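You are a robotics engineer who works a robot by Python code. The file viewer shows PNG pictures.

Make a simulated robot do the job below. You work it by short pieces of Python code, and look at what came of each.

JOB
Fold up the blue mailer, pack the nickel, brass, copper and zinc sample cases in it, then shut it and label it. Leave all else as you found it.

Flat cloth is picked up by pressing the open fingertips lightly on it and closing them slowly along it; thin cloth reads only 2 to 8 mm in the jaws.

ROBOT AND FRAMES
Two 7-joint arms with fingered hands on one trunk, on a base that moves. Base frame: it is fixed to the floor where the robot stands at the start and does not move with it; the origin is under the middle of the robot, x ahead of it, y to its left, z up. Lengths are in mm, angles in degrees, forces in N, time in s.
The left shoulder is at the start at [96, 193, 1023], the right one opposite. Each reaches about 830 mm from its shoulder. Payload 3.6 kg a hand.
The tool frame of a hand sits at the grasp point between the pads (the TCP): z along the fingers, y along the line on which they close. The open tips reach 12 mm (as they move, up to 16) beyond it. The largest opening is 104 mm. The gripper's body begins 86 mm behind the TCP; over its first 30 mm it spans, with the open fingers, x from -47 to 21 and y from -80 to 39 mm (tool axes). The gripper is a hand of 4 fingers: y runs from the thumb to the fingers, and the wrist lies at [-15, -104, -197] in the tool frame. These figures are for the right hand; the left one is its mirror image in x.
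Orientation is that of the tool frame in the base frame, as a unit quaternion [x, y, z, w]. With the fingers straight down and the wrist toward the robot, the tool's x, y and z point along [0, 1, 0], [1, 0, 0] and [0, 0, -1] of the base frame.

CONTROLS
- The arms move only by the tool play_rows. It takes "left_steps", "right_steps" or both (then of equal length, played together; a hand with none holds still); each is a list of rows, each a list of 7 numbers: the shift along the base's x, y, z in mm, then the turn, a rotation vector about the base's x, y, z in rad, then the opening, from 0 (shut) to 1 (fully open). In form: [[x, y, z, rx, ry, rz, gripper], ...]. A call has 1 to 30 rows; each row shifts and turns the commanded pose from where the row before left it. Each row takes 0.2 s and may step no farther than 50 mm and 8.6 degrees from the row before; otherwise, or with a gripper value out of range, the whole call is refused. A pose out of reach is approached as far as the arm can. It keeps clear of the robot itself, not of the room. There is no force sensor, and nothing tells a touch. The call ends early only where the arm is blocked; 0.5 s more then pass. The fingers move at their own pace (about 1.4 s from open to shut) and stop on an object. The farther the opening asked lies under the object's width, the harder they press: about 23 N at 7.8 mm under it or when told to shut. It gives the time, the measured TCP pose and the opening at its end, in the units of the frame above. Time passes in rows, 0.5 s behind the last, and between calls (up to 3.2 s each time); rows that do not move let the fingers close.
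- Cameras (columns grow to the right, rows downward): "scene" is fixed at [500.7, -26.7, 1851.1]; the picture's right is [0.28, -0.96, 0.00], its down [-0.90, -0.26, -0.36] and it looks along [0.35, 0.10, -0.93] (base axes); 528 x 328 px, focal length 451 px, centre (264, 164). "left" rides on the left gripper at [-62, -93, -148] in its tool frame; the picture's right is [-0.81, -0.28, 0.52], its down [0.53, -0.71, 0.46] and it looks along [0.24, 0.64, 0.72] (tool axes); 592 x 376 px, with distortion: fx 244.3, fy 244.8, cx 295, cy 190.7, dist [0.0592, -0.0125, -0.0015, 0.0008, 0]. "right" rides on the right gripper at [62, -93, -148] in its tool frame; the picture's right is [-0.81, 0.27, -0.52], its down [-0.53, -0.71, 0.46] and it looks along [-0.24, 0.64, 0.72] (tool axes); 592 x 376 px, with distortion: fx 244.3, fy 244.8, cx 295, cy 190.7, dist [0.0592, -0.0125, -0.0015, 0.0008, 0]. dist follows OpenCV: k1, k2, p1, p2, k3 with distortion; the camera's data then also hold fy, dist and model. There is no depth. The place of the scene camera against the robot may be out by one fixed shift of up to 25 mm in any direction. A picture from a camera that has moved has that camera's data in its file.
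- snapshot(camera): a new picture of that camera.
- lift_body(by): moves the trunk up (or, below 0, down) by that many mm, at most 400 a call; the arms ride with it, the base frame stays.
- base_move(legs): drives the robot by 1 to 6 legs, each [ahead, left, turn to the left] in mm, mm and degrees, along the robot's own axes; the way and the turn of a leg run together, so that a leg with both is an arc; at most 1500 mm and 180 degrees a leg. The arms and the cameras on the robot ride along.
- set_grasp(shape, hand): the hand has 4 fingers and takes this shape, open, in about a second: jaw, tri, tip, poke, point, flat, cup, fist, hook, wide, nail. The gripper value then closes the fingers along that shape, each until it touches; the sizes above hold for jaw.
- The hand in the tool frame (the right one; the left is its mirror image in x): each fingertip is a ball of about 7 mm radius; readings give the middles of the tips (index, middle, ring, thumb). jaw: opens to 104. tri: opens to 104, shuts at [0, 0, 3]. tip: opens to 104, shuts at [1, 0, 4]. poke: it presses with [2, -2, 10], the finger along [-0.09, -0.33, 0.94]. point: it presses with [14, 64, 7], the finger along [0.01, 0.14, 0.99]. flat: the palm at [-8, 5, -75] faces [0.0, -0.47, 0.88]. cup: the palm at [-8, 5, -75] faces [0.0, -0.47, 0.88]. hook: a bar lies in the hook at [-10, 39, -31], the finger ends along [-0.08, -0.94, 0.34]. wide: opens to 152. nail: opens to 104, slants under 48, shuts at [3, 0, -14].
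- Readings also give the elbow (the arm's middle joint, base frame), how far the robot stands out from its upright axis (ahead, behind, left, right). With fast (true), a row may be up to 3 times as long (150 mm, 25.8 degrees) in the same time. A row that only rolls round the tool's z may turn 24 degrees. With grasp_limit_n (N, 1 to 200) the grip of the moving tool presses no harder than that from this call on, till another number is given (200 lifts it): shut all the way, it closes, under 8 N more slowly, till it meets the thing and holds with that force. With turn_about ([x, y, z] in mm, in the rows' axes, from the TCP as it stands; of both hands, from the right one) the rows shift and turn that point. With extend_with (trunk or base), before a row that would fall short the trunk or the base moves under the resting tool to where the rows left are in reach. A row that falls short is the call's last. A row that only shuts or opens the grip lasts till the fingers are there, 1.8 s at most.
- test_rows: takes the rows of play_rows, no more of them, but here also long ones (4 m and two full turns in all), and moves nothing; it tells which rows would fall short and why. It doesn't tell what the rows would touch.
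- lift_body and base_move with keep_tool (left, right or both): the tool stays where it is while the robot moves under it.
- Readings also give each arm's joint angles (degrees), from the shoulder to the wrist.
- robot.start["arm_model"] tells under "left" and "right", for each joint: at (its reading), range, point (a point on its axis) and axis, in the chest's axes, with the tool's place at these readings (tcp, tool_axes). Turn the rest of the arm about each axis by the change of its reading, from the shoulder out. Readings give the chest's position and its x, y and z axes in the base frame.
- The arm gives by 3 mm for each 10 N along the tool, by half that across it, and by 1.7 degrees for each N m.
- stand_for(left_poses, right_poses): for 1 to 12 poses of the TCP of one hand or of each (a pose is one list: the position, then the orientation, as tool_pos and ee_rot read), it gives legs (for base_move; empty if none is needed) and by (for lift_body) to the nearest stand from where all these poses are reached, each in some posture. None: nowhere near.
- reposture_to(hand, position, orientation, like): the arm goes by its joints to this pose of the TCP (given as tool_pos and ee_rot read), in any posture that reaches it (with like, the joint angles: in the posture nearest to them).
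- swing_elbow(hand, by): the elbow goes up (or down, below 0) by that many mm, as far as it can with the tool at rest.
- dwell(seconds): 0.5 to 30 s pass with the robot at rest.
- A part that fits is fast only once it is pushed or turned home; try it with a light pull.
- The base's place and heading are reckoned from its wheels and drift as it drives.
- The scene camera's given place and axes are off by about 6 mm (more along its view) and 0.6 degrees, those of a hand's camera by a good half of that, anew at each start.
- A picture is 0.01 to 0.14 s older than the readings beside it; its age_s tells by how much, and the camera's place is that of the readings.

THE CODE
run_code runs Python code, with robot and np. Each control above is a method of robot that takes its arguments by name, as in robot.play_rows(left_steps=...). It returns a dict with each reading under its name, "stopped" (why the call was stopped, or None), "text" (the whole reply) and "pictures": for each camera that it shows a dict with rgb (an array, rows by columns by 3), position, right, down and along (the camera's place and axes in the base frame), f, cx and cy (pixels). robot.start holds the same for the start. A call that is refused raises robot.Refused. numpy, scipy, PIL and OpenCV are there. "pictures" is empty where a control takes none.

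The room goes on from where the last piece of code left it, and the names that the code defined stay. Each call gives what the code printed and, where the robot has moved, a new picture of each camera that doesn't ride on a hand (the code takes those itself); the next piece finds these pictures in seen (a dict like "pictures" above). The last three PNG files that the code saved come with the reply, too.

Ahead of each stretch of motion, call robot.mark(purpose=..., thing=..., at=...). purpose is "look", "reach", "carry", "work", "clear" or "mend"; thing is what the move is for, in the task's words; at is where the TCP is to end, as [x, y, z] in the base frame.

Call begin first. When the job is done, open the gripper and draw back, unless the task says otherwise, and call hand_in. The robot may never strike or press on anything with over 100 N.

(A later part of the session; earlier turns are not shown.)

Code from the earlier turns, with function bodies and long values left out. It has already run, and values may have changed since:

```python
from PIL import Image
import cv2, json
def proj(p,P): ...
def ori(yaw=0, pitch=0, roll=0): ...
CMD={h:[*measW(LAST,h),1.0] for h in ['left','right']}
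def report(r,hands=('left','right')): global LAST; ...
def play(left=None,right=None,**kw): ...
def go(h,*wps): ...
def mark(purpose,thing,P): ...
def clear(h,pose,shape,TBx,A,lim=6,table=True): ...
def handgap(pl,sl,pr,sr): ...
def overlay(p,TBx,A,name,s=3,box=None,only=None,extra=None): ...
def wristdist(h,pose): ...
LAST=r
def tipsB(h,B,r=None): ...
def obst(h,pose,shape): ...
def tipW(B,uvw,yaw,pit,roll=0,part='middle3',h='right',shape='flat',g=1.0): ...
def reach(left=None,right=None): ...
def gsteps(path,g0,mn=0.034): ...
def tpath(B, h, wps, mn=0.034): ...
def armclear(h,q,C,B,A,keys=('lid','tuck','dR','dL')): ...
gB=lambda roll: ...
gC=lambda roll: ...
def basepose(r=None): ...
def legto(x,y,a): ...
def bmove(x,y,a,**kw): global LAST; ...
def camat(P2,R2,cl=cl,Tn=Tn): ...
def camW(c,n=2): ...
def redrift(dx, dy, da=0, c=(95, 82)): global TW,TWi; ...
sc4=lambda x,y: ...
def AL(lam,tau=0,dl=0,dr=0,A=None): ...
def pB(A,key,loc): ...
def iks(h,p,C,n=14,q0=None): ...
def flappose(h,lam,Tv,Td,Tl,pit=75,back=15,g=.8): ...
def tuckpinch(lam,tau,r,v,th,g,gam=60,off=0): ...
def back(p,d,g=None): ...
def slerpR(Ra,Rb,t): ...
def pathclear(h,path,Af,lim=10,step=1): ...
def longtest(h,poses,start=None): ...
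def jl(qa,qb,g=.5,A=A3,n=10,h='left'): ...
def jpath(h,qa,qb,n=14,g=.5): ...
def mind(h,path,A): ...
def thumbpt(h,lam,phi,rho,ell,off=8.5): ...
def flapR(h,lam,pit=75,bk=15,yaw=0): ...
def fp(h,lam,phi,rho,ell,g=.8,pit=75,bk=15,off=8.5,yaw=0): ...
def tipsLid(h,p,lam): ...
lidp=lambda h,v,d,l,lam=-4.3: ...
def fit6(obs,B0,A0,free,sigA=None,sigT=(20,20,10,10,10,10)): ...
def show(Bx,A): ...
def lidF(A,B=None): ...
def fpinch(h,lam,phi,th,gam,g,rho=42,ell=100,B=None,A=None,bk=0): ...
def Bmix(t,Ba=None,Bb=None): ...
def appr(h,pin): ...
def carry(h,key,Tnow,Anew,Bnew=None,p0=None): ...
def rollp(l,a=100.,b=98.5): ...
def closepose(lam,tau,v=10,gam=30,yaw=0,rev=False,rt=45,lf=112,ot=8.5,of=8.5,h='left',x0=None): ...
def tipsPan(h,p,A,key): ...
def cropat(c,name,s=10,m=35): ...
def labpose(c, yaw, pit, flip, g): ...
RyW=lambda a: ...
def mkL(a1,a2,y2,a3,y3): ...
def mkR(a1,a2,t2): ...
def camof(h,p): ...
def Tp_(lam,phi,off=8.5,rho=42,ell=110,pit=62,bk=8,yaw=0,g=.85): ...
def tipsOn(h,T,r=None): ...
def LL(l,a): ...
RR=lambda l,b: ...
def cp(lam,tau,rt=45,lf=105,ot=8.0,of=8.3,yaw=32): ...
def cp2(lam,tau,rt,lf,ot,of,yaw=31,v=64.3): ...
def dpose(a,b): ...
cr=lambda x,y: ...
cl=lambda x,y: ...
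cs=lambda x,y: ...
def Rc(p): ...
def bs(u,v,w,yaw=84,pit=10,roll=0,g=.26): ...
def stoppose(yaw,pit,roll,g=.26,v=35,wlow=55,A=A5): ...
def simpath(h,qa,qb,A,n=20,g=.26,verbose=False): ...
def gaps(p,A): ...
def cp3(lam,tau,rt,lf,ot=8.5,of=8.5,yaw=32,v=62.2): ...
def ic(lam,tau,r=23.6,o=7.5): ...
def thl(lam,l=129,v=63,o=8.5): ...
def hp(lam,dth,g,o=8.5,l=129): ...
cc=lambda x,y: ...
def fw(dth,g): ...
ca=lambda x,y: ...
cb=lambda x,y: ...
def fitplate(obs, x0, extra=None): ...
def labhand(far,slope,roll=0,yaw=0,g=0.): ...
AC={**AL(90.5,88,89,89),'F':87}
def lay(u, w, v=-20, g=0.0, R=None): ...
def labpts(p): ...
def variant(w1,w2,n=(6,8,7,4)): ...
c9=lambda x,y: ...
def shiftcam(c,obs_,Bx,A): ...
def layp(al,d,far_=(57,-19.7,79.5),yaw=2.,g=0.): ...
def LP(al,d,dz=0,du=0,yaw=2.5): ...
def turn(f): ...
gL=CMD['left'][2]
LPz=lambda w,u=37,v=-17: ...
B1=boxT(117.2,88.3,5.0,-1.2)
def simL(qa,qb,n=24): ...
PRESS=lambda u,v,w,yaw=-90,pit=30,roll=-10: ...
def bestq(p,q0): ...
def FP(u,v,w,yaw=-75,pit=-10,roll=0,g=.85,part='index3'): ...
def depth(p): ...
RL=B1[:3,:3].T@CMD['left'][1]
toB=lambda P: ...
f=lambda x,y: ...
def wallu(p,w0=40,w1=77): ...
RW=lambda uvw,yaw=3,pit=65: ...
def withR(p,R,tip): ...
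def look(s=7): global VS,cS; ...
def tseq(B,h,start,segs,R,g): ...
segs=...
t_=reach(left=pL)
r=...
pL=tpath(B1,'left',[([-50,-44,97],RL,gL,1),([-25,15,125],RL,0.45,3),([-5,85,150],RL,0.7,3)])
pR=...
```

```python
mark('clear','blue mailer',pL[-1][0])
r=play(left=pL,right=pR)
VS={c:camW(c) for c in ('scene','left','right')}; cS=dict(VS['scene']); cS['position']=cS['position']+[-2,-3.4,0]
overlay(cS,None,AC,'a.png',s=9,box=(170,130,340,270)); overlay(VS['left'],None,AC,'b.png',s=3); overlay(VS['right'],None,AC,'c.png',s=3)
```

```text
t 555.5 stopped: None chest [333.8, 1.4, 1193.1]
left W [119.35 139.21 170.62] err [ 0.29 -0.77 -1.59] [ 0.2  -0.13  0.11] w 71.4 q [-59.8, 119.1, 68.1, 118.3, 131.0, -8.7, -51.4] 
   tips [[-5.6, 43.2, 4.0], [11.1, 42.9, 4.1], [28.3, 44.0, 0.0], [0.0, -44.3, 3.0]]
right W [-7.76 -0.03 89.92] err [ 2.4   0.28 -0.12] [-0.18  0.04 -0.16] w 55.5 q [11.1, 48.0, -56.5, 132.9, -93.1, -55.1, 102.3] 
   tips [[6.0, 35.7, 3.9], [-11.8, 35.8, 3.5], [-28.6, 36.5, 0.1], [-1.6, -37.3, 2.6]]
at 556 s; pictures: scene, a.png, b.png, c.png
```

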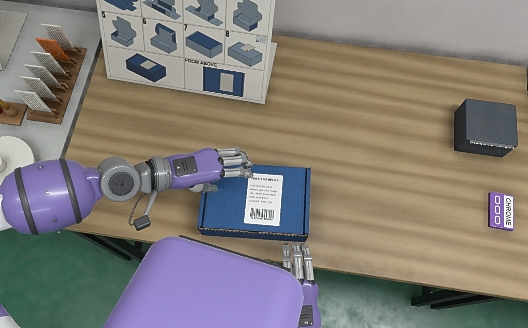

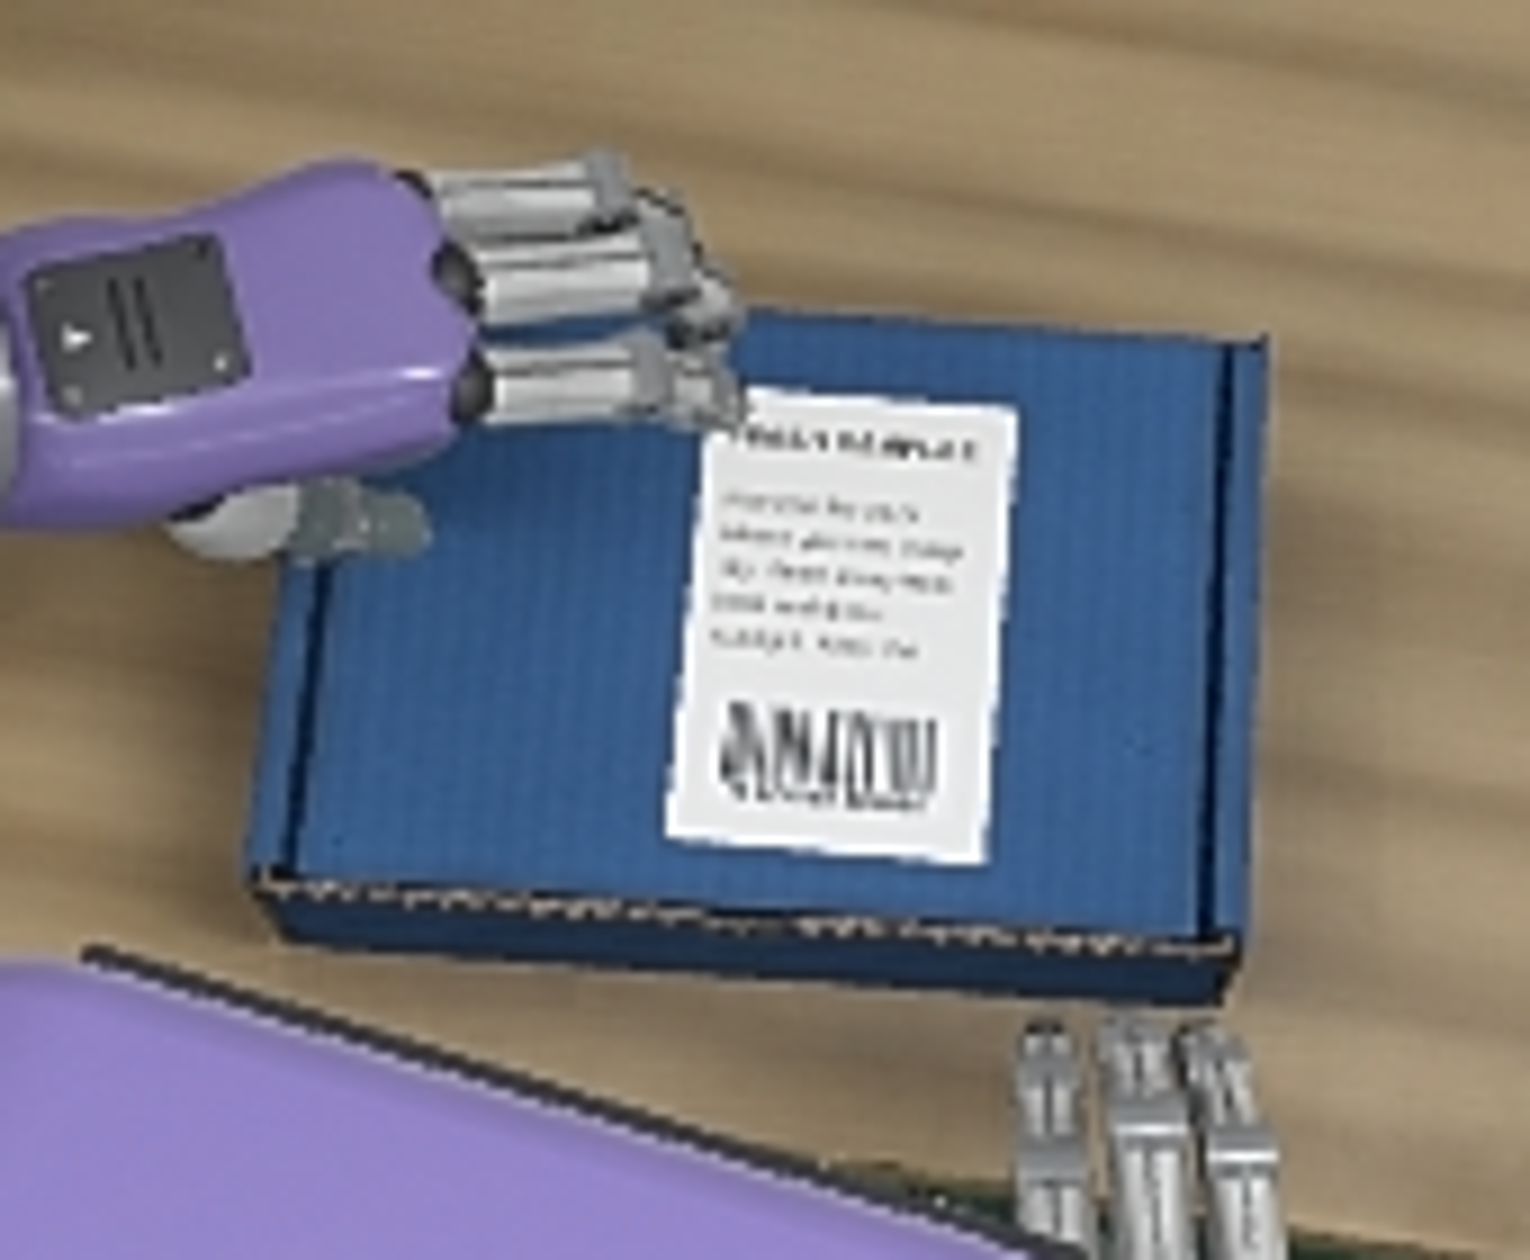

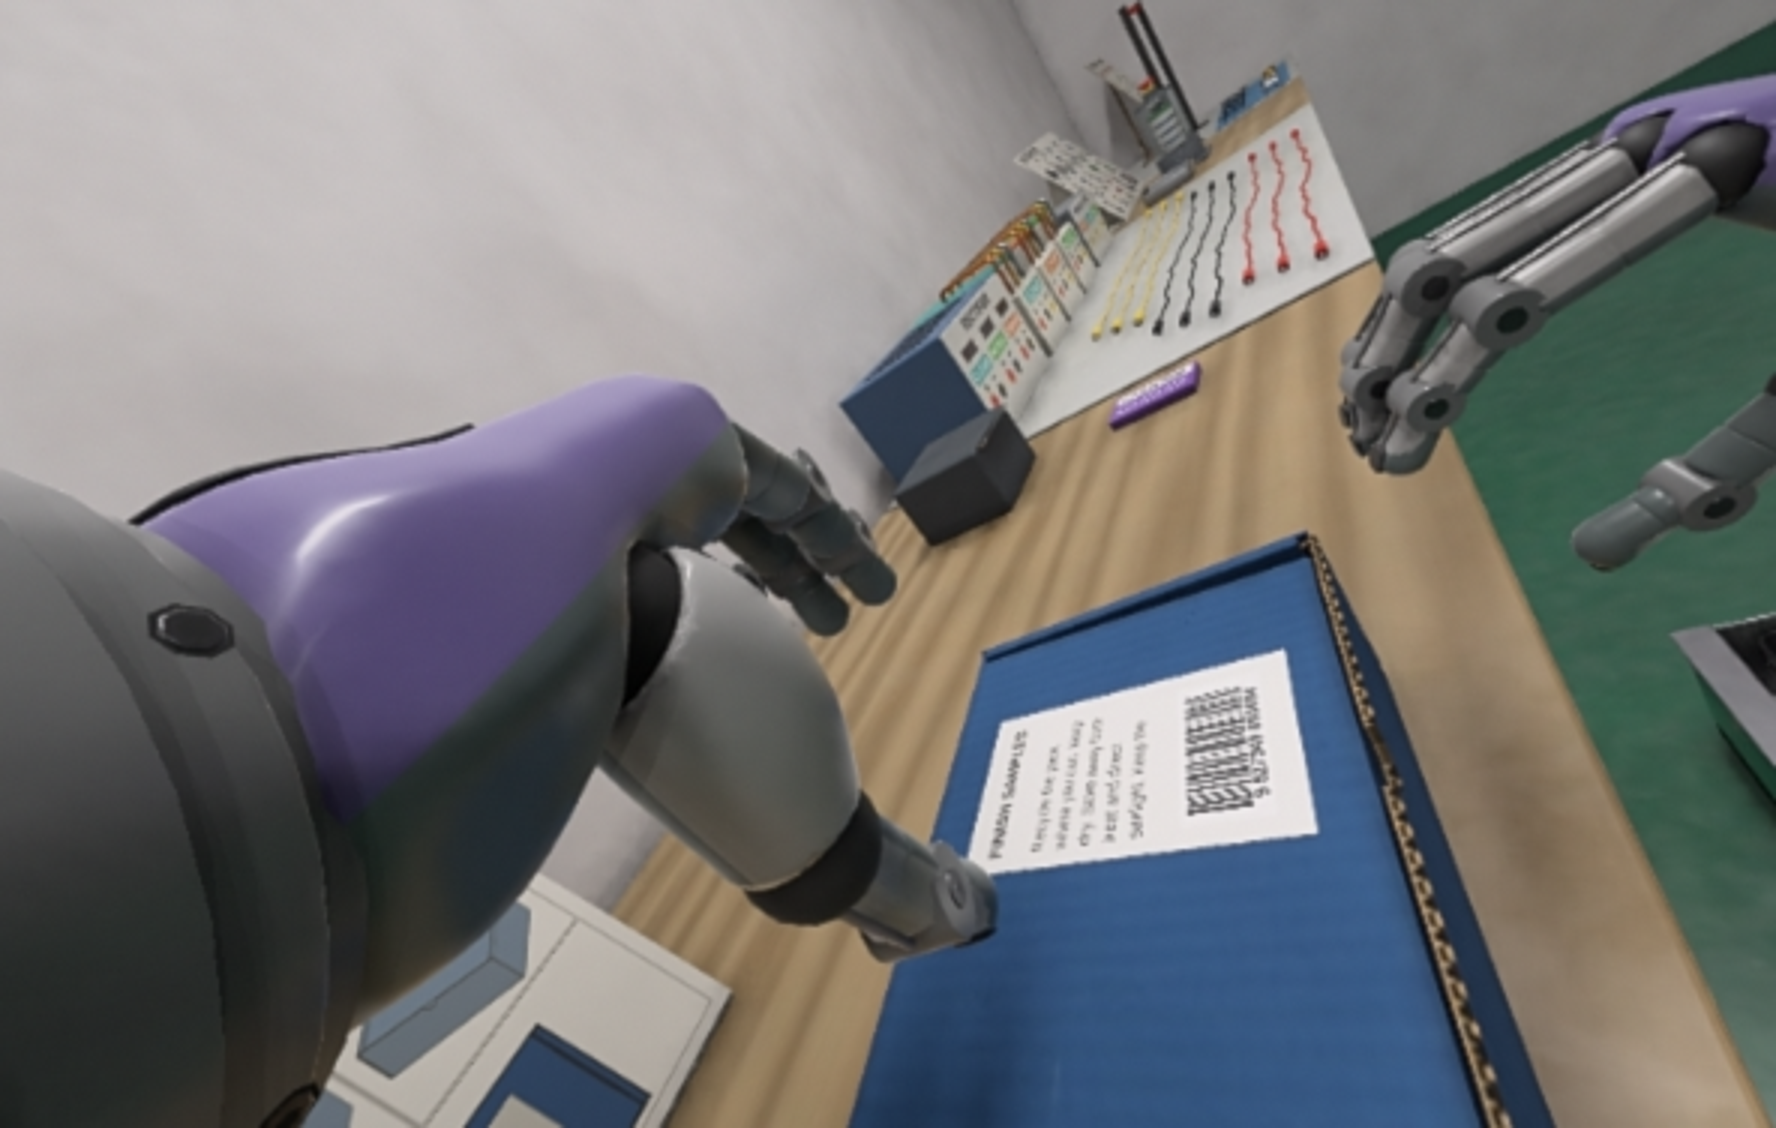

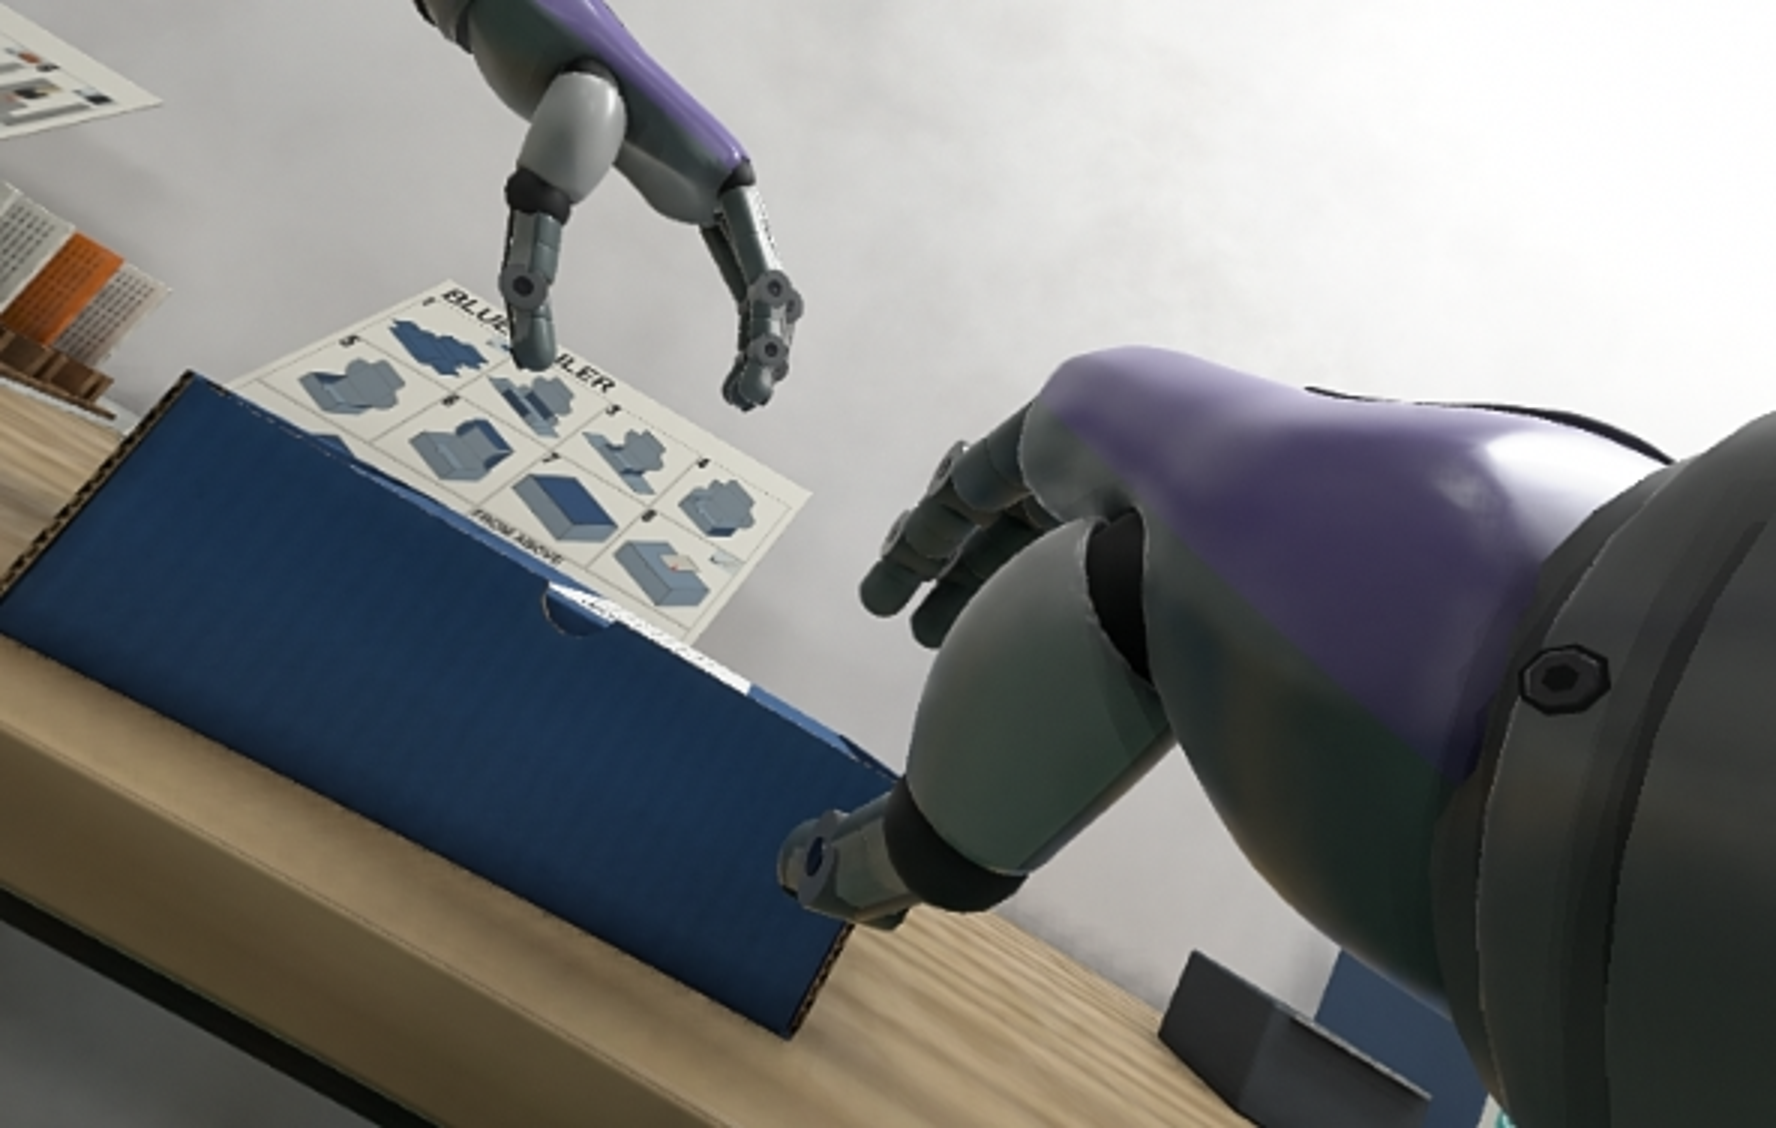

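```python
pL=gsteps(go('left',(np.array([95.,300,240]),B1[:3,:3]@ori(-55,32),1.0,6)),CMD['left'][2]); pL[-1]=(pL[-1][0],pL[-1][1],1.0)
pR=gsteps(go('right',(np.array([10.,-150,190]),B1[:3,:3]@ori(8,58),1.0,6)),CMD['right'][2]); pR[-1]=(pR[-1][0],pR[-1][1],1.0)
t_=reach(left=pL,right=pR); print(t_)
pathclear('left',pL,AC,lim=15); print('R'); pathclear('right',pR,AC,lim=15)
print([wristdist('left',p) for p in pL],[wristdist('right',p) for p in pR])
print(LAST['left_elbow'],LAST['right_elbow'])
```

```text
right hand would fall short: row 4, 5, 6 (row 4: joint 4 at its end (1 is at the shoulder); short by 30.0 mm and 0.0 degrees; the last pose is in reach with the trunk moved by 50.0 mm; with extend_with the robot looks for a place 
R
[353, 343, 334, 330, 328, 329] [282, 263, 245, 232, 225, 224]
[468.9, 474.5, 1181.5] [359.6, -409.4, 961.3]
at 556 s; pictures: scene
```

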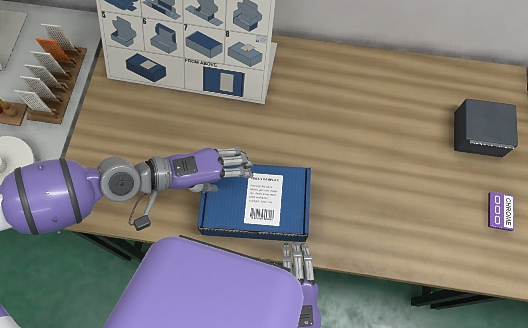

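```python
pR=gsteps(go('right',(np.array([30.,-190,150]),B1[:3,:3]@ori(8,65),1.0,6)),CMD['right'][2]); pR[-1]=(pR[-1][0],pR[-1][1],1.0)
t_=reach(left=pL,right=pR); print(t_,[wristdist('right',p) for p in pR])
cl=[(clear('right',p,'jaw',B1,AC,lim=15),obst('right',p,'jaw')) for p in pR]; print(cl)
if t_.startswith('every') and not any(a or b for a,b in cl):
    mark('clear','blue mailer',pL[-1][0])
    r=play(left=pL,right=pR)
    VS={c:camW(c) for c in ('scene','left','right')}
    s0=robot.start['pictures']['scene']['rgb']; s1=VS['scene']['rgb']
    Image.fromarray(np.vstack([s0,s1])).resize((528*3,656*3),Image.BICUBIC).save('a.png')
    overlay(VS['left'],None,AC,'b.png',s=3); overlay(VS['right'],None,AC,'c.png',s=3)
```

```text
every row is in reach [289, 283, 282, 288, 297, 304]
[({}, {}), ({}, {}), ({}, {}), ({}, {}), ({}, {}), ({}, {})]
t 557.8 stopped: None chest [334.7, 0.9, 1196.7]
left W [ 94.37 298.52 236.62] err [-0.63 -1.48 -3.38] [0.29 0.21 0.12] w 104.2 q [-43.4, 87.5, 63.6, 125.5, 127.6, -22.9, -45.8] 
   tips [[-5.6, 58.0, 3.6], [11.2, 59.5, 4.0], [28.2, 59.9, -0.5], [0.0, -59.2, 1.7]]
right W [  27.31 -190.1   149.52] err [-2.69 -0.1  -0.48] [ 0.    0.02 -0.07] w 99.1 q [4.0, 89.3, -43.4, 130.4, -92.8, -72.5, 143.7] 
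   tips [[6.3, 58.1, 2.9], [-11.2, 58.6, 3.9], [-27.2, 60.5, -0.6], [-0.1, -59.2, 2.0]]
at 558 s; pictures: scene, a.png, b.png, c.png
```

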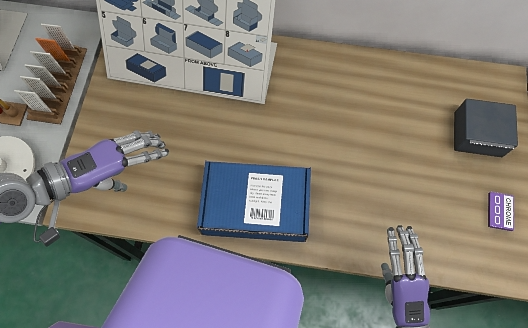

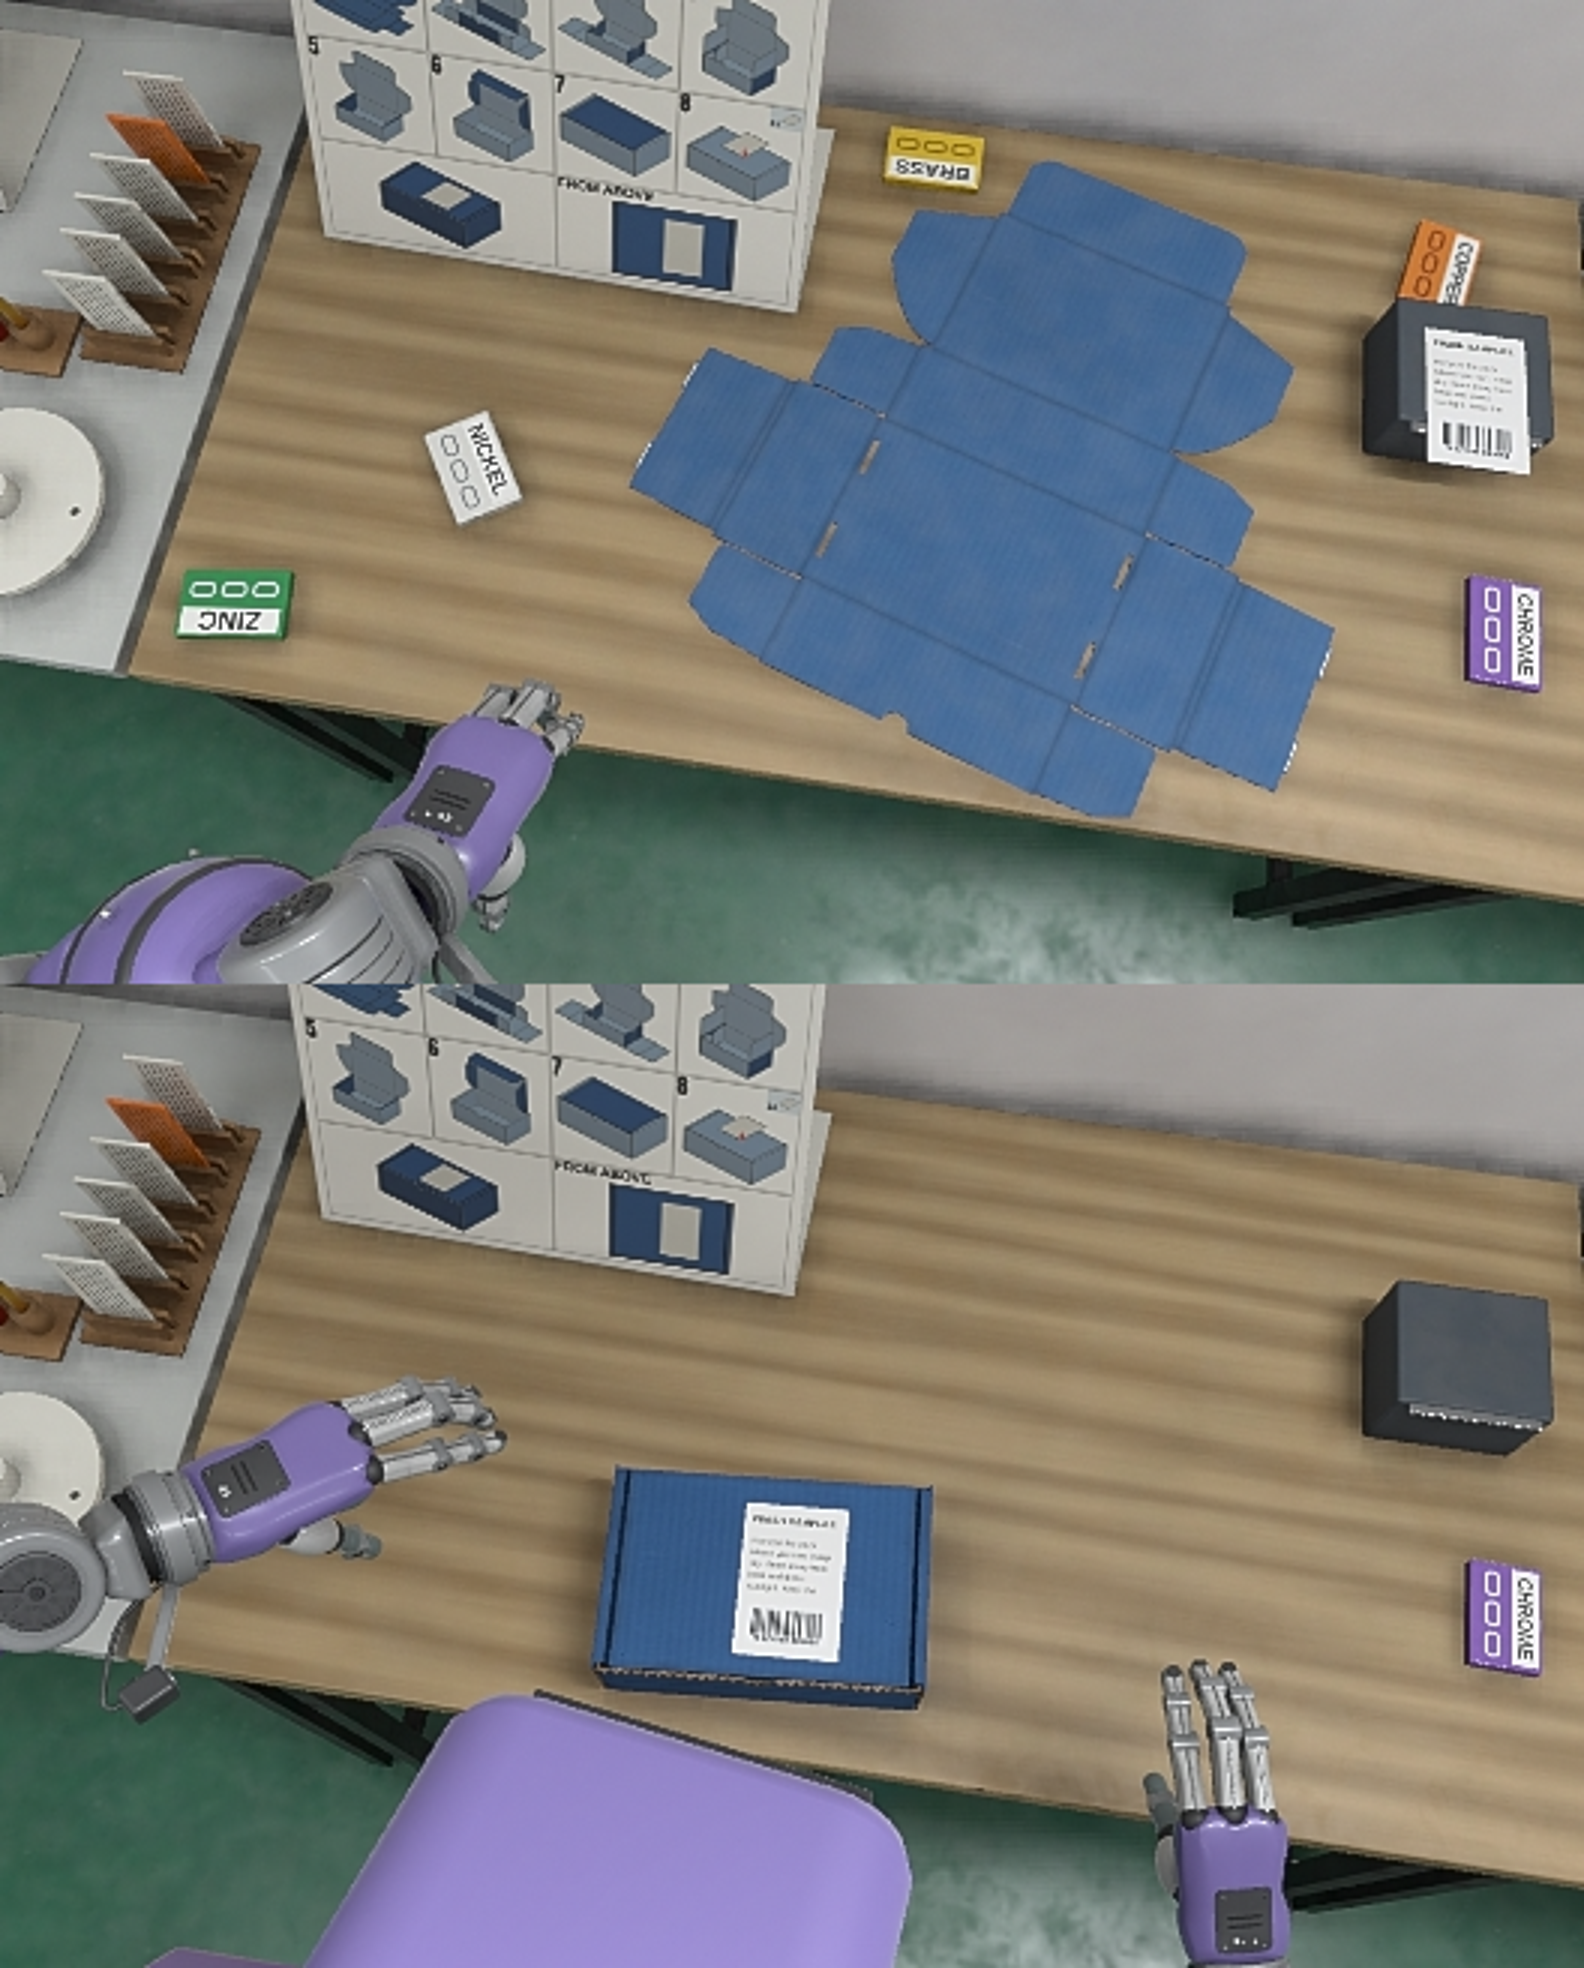

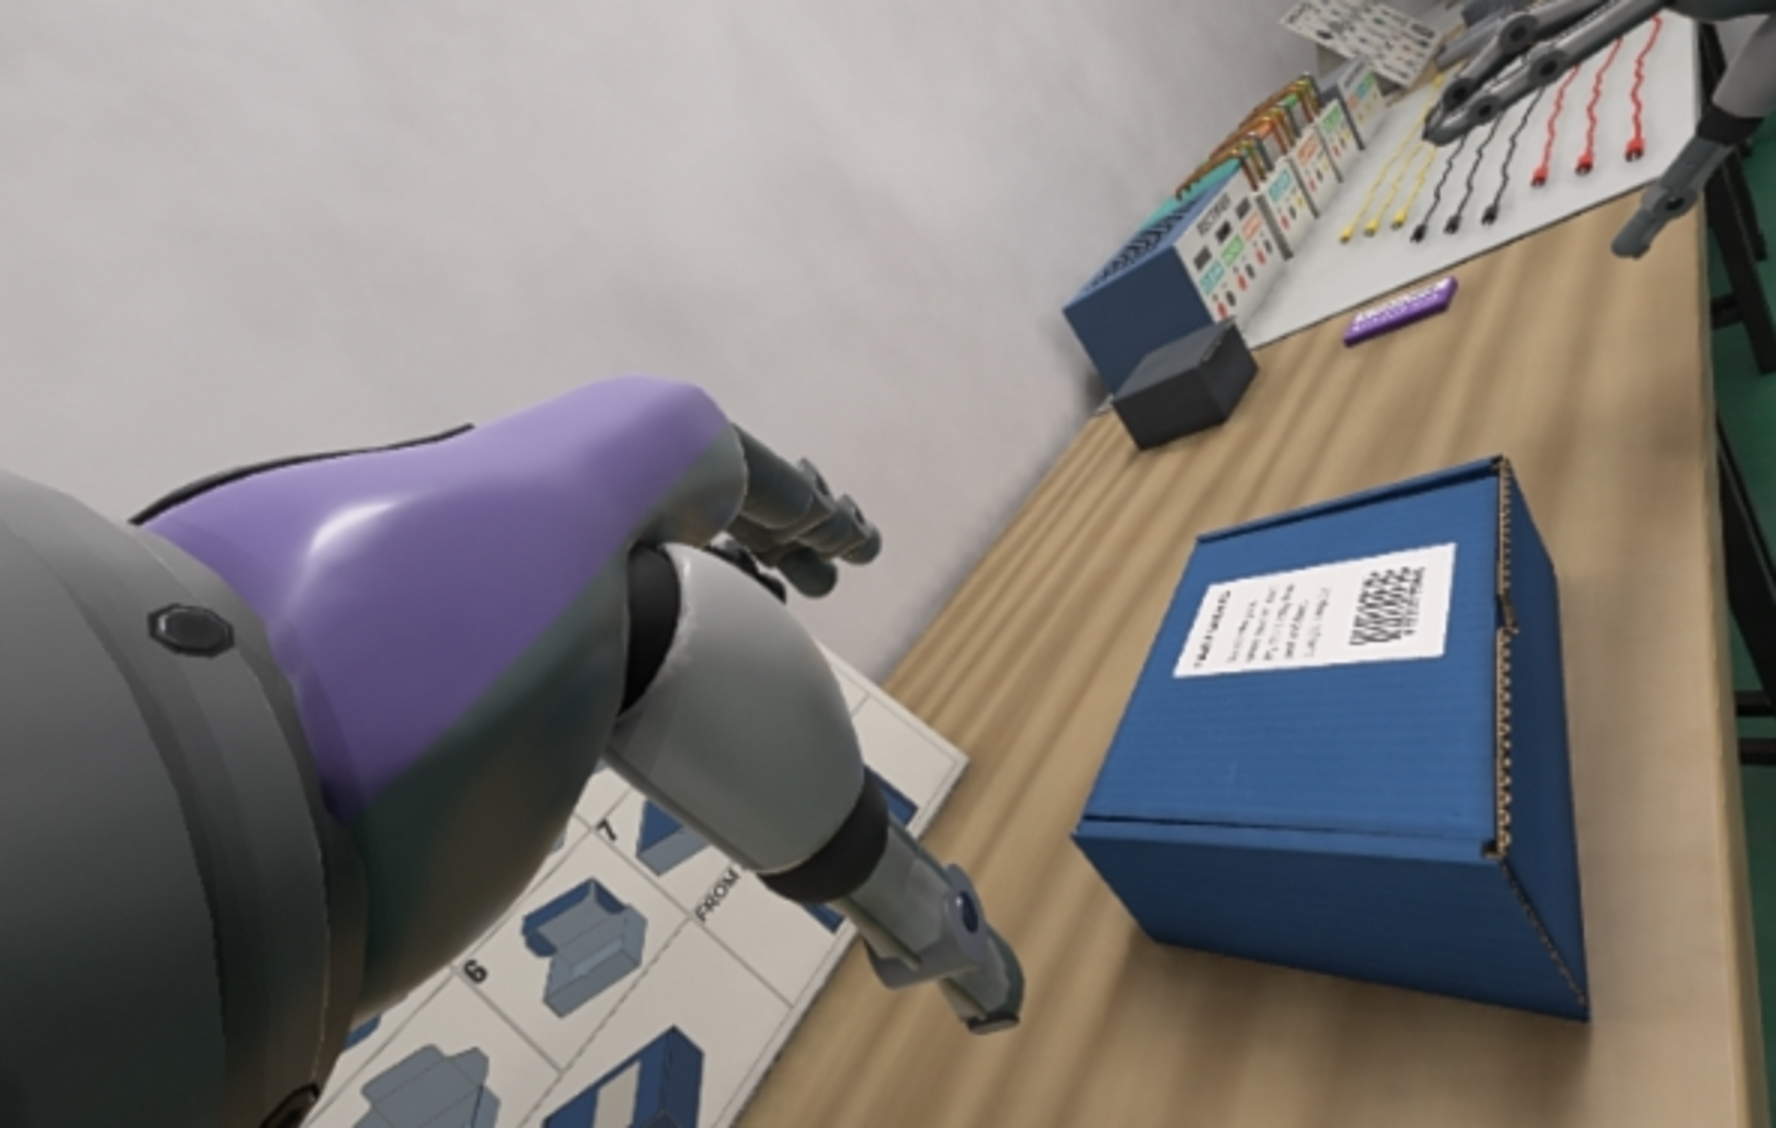

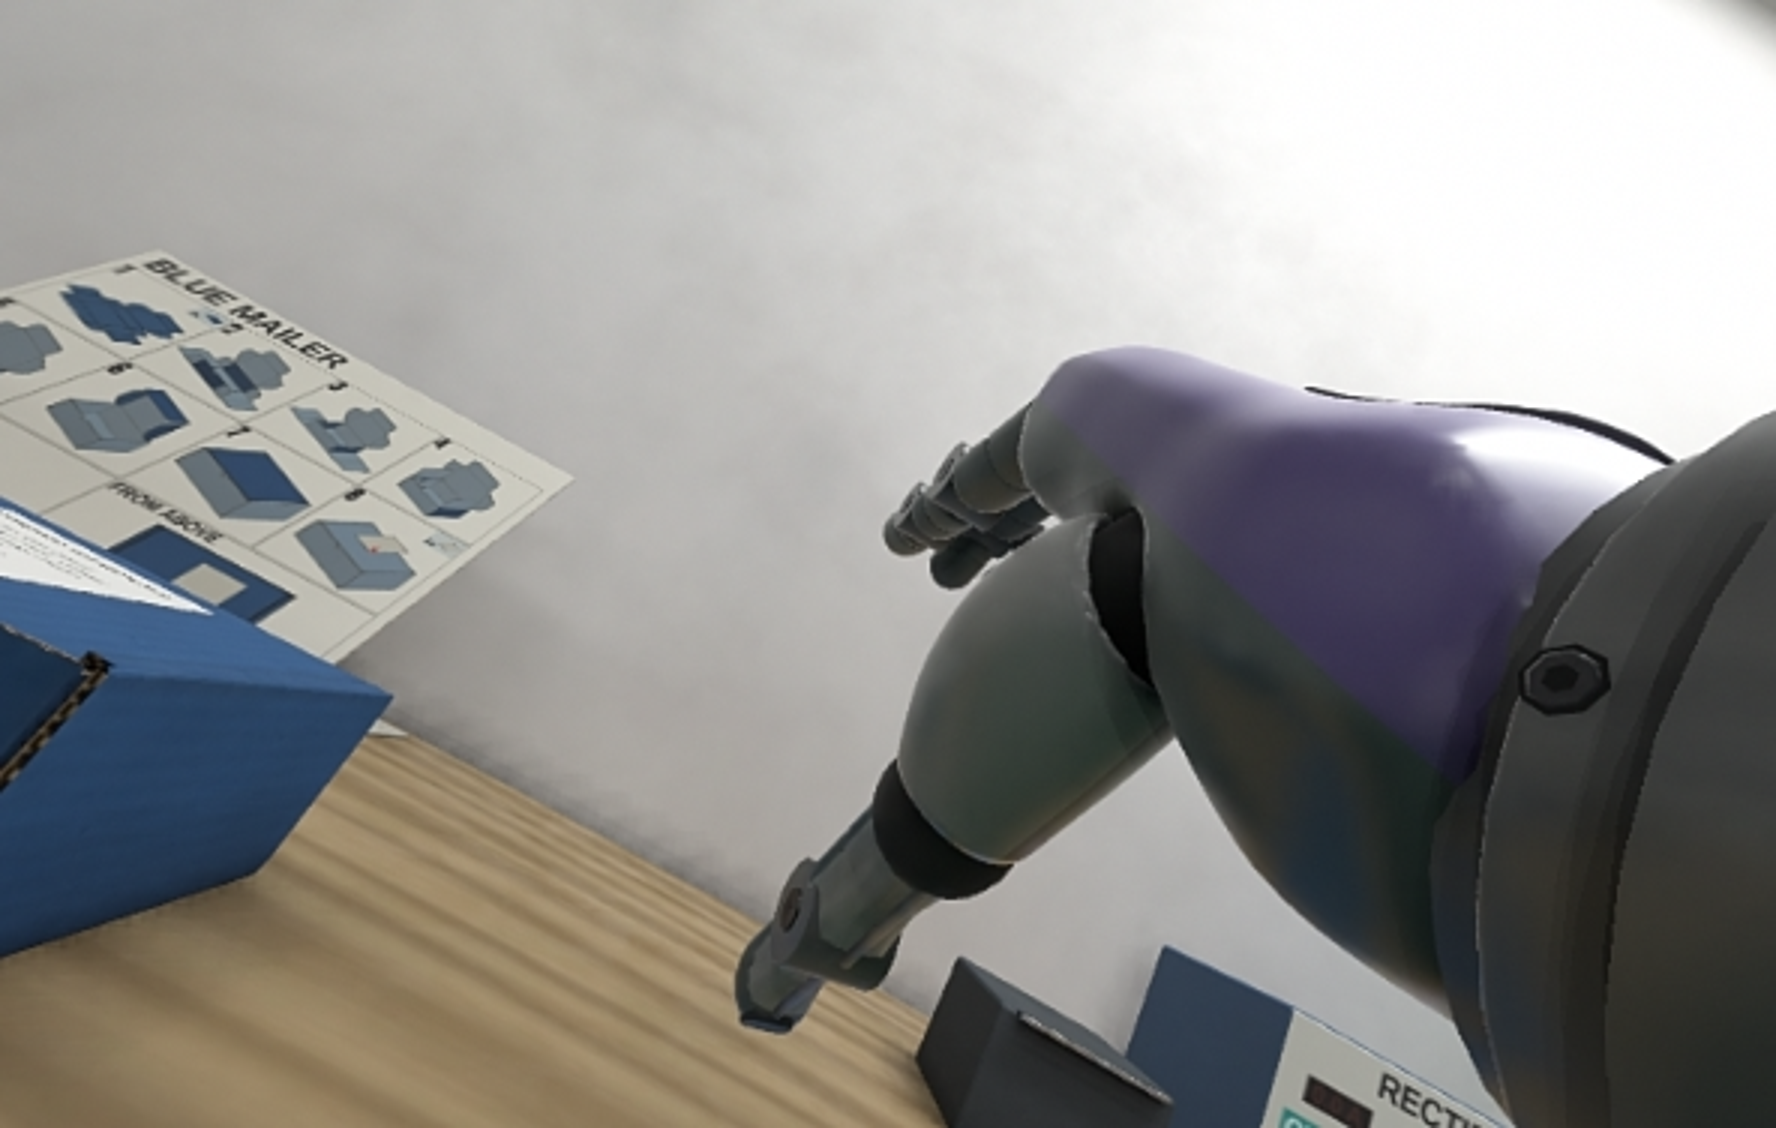

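```python
a0=np.mean([camW('scene')['rgb'].astype(float) for _ in range(3)],0)
robot.dwell(seconds=4)
pc=camW('scene'); a1=np.mean([camW('scene')['rgb'].astype(float) for _ in range(3)],0)
d=np.abs(a1-a0).max(2)[155:245,192:318]; print('largest change over the box',d.max().round(1),'pixels >25:',int((d>25).sum()))
# top view of the lid
us=np.arange(100,-100,-.25); vs=np.arange(140,-140,-.25); U,V=np.meshgrid(us,vs,indexing='ij')
cS=dict(pc); cS['position']=pc['position']+[-2,-3.4,0]
P=np.c_[U.ravel(),V.ravel(),np.full(U.size,78.)]@B1[:3,:3].T+B1[:3,3]
uv=(proj(cS,P)-.5).reshape(*U.shape,2).astype(np.float32)
im=cv2.remap(a1.astype(np.uint8),uv[...,0],uv[...,1],cv2.INTER_CUBIC); Image.fromarray(im).save('a.png')
m=((im[...,0]>140)&(im[...,2]>150)).astype(np.uint8); c=max(cv2.findContours(m,cv2.RETR_EXTERNAL,cv2.CHAIN_APPROX_NONE)[0],key=cv2.contourArea)
(cx,cy),(w_,h_),an=cv2.minAreaRect(c); print('label centre u,v',100-cy*.25,140-cx*.25,'size',w_*.25,h_*.25,'angle',an)
```

```text
largest change over the box 49.7 pixels >25: 2
label centre u,v -1.5967254638671875 -18.409133911132812 size 78.2613525390625 117.438720703125 angle 0.9443503618240356
at 562 s; pictures: scene, a.png
```

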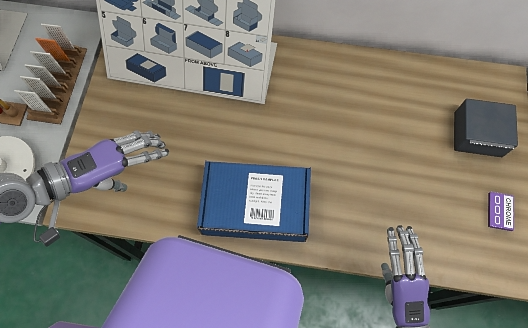

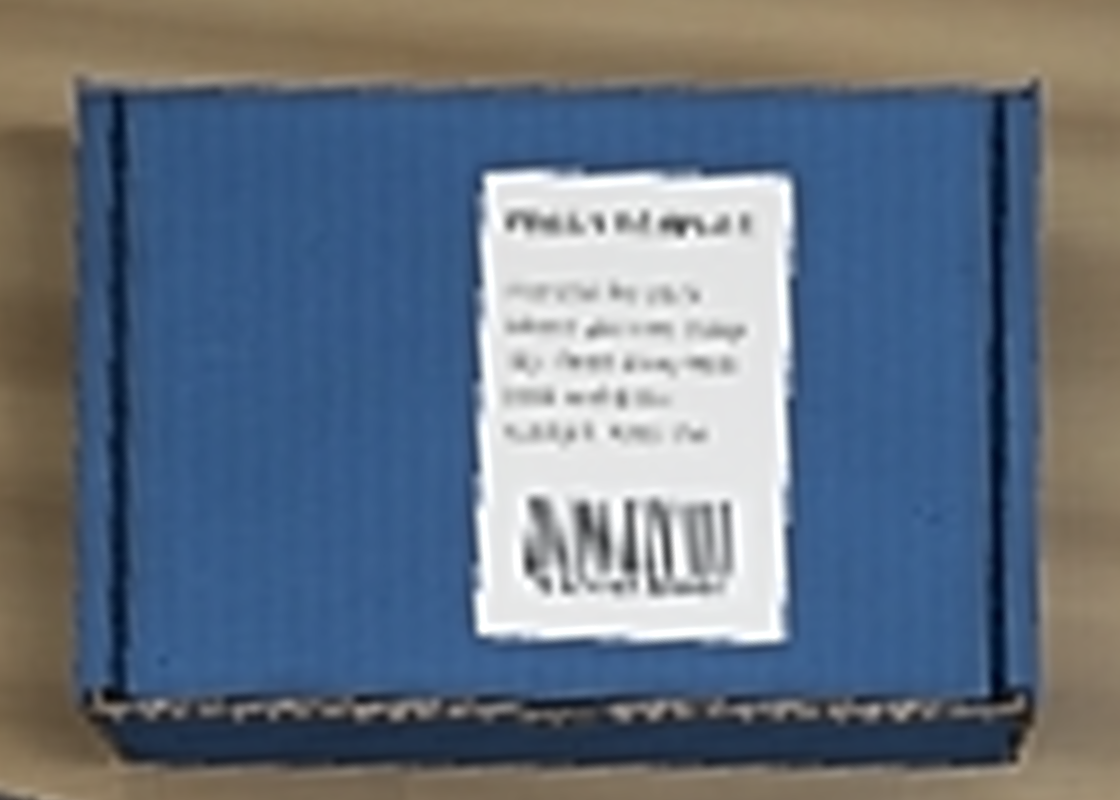

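Request:
hand_in()

```text
Handed in.
```

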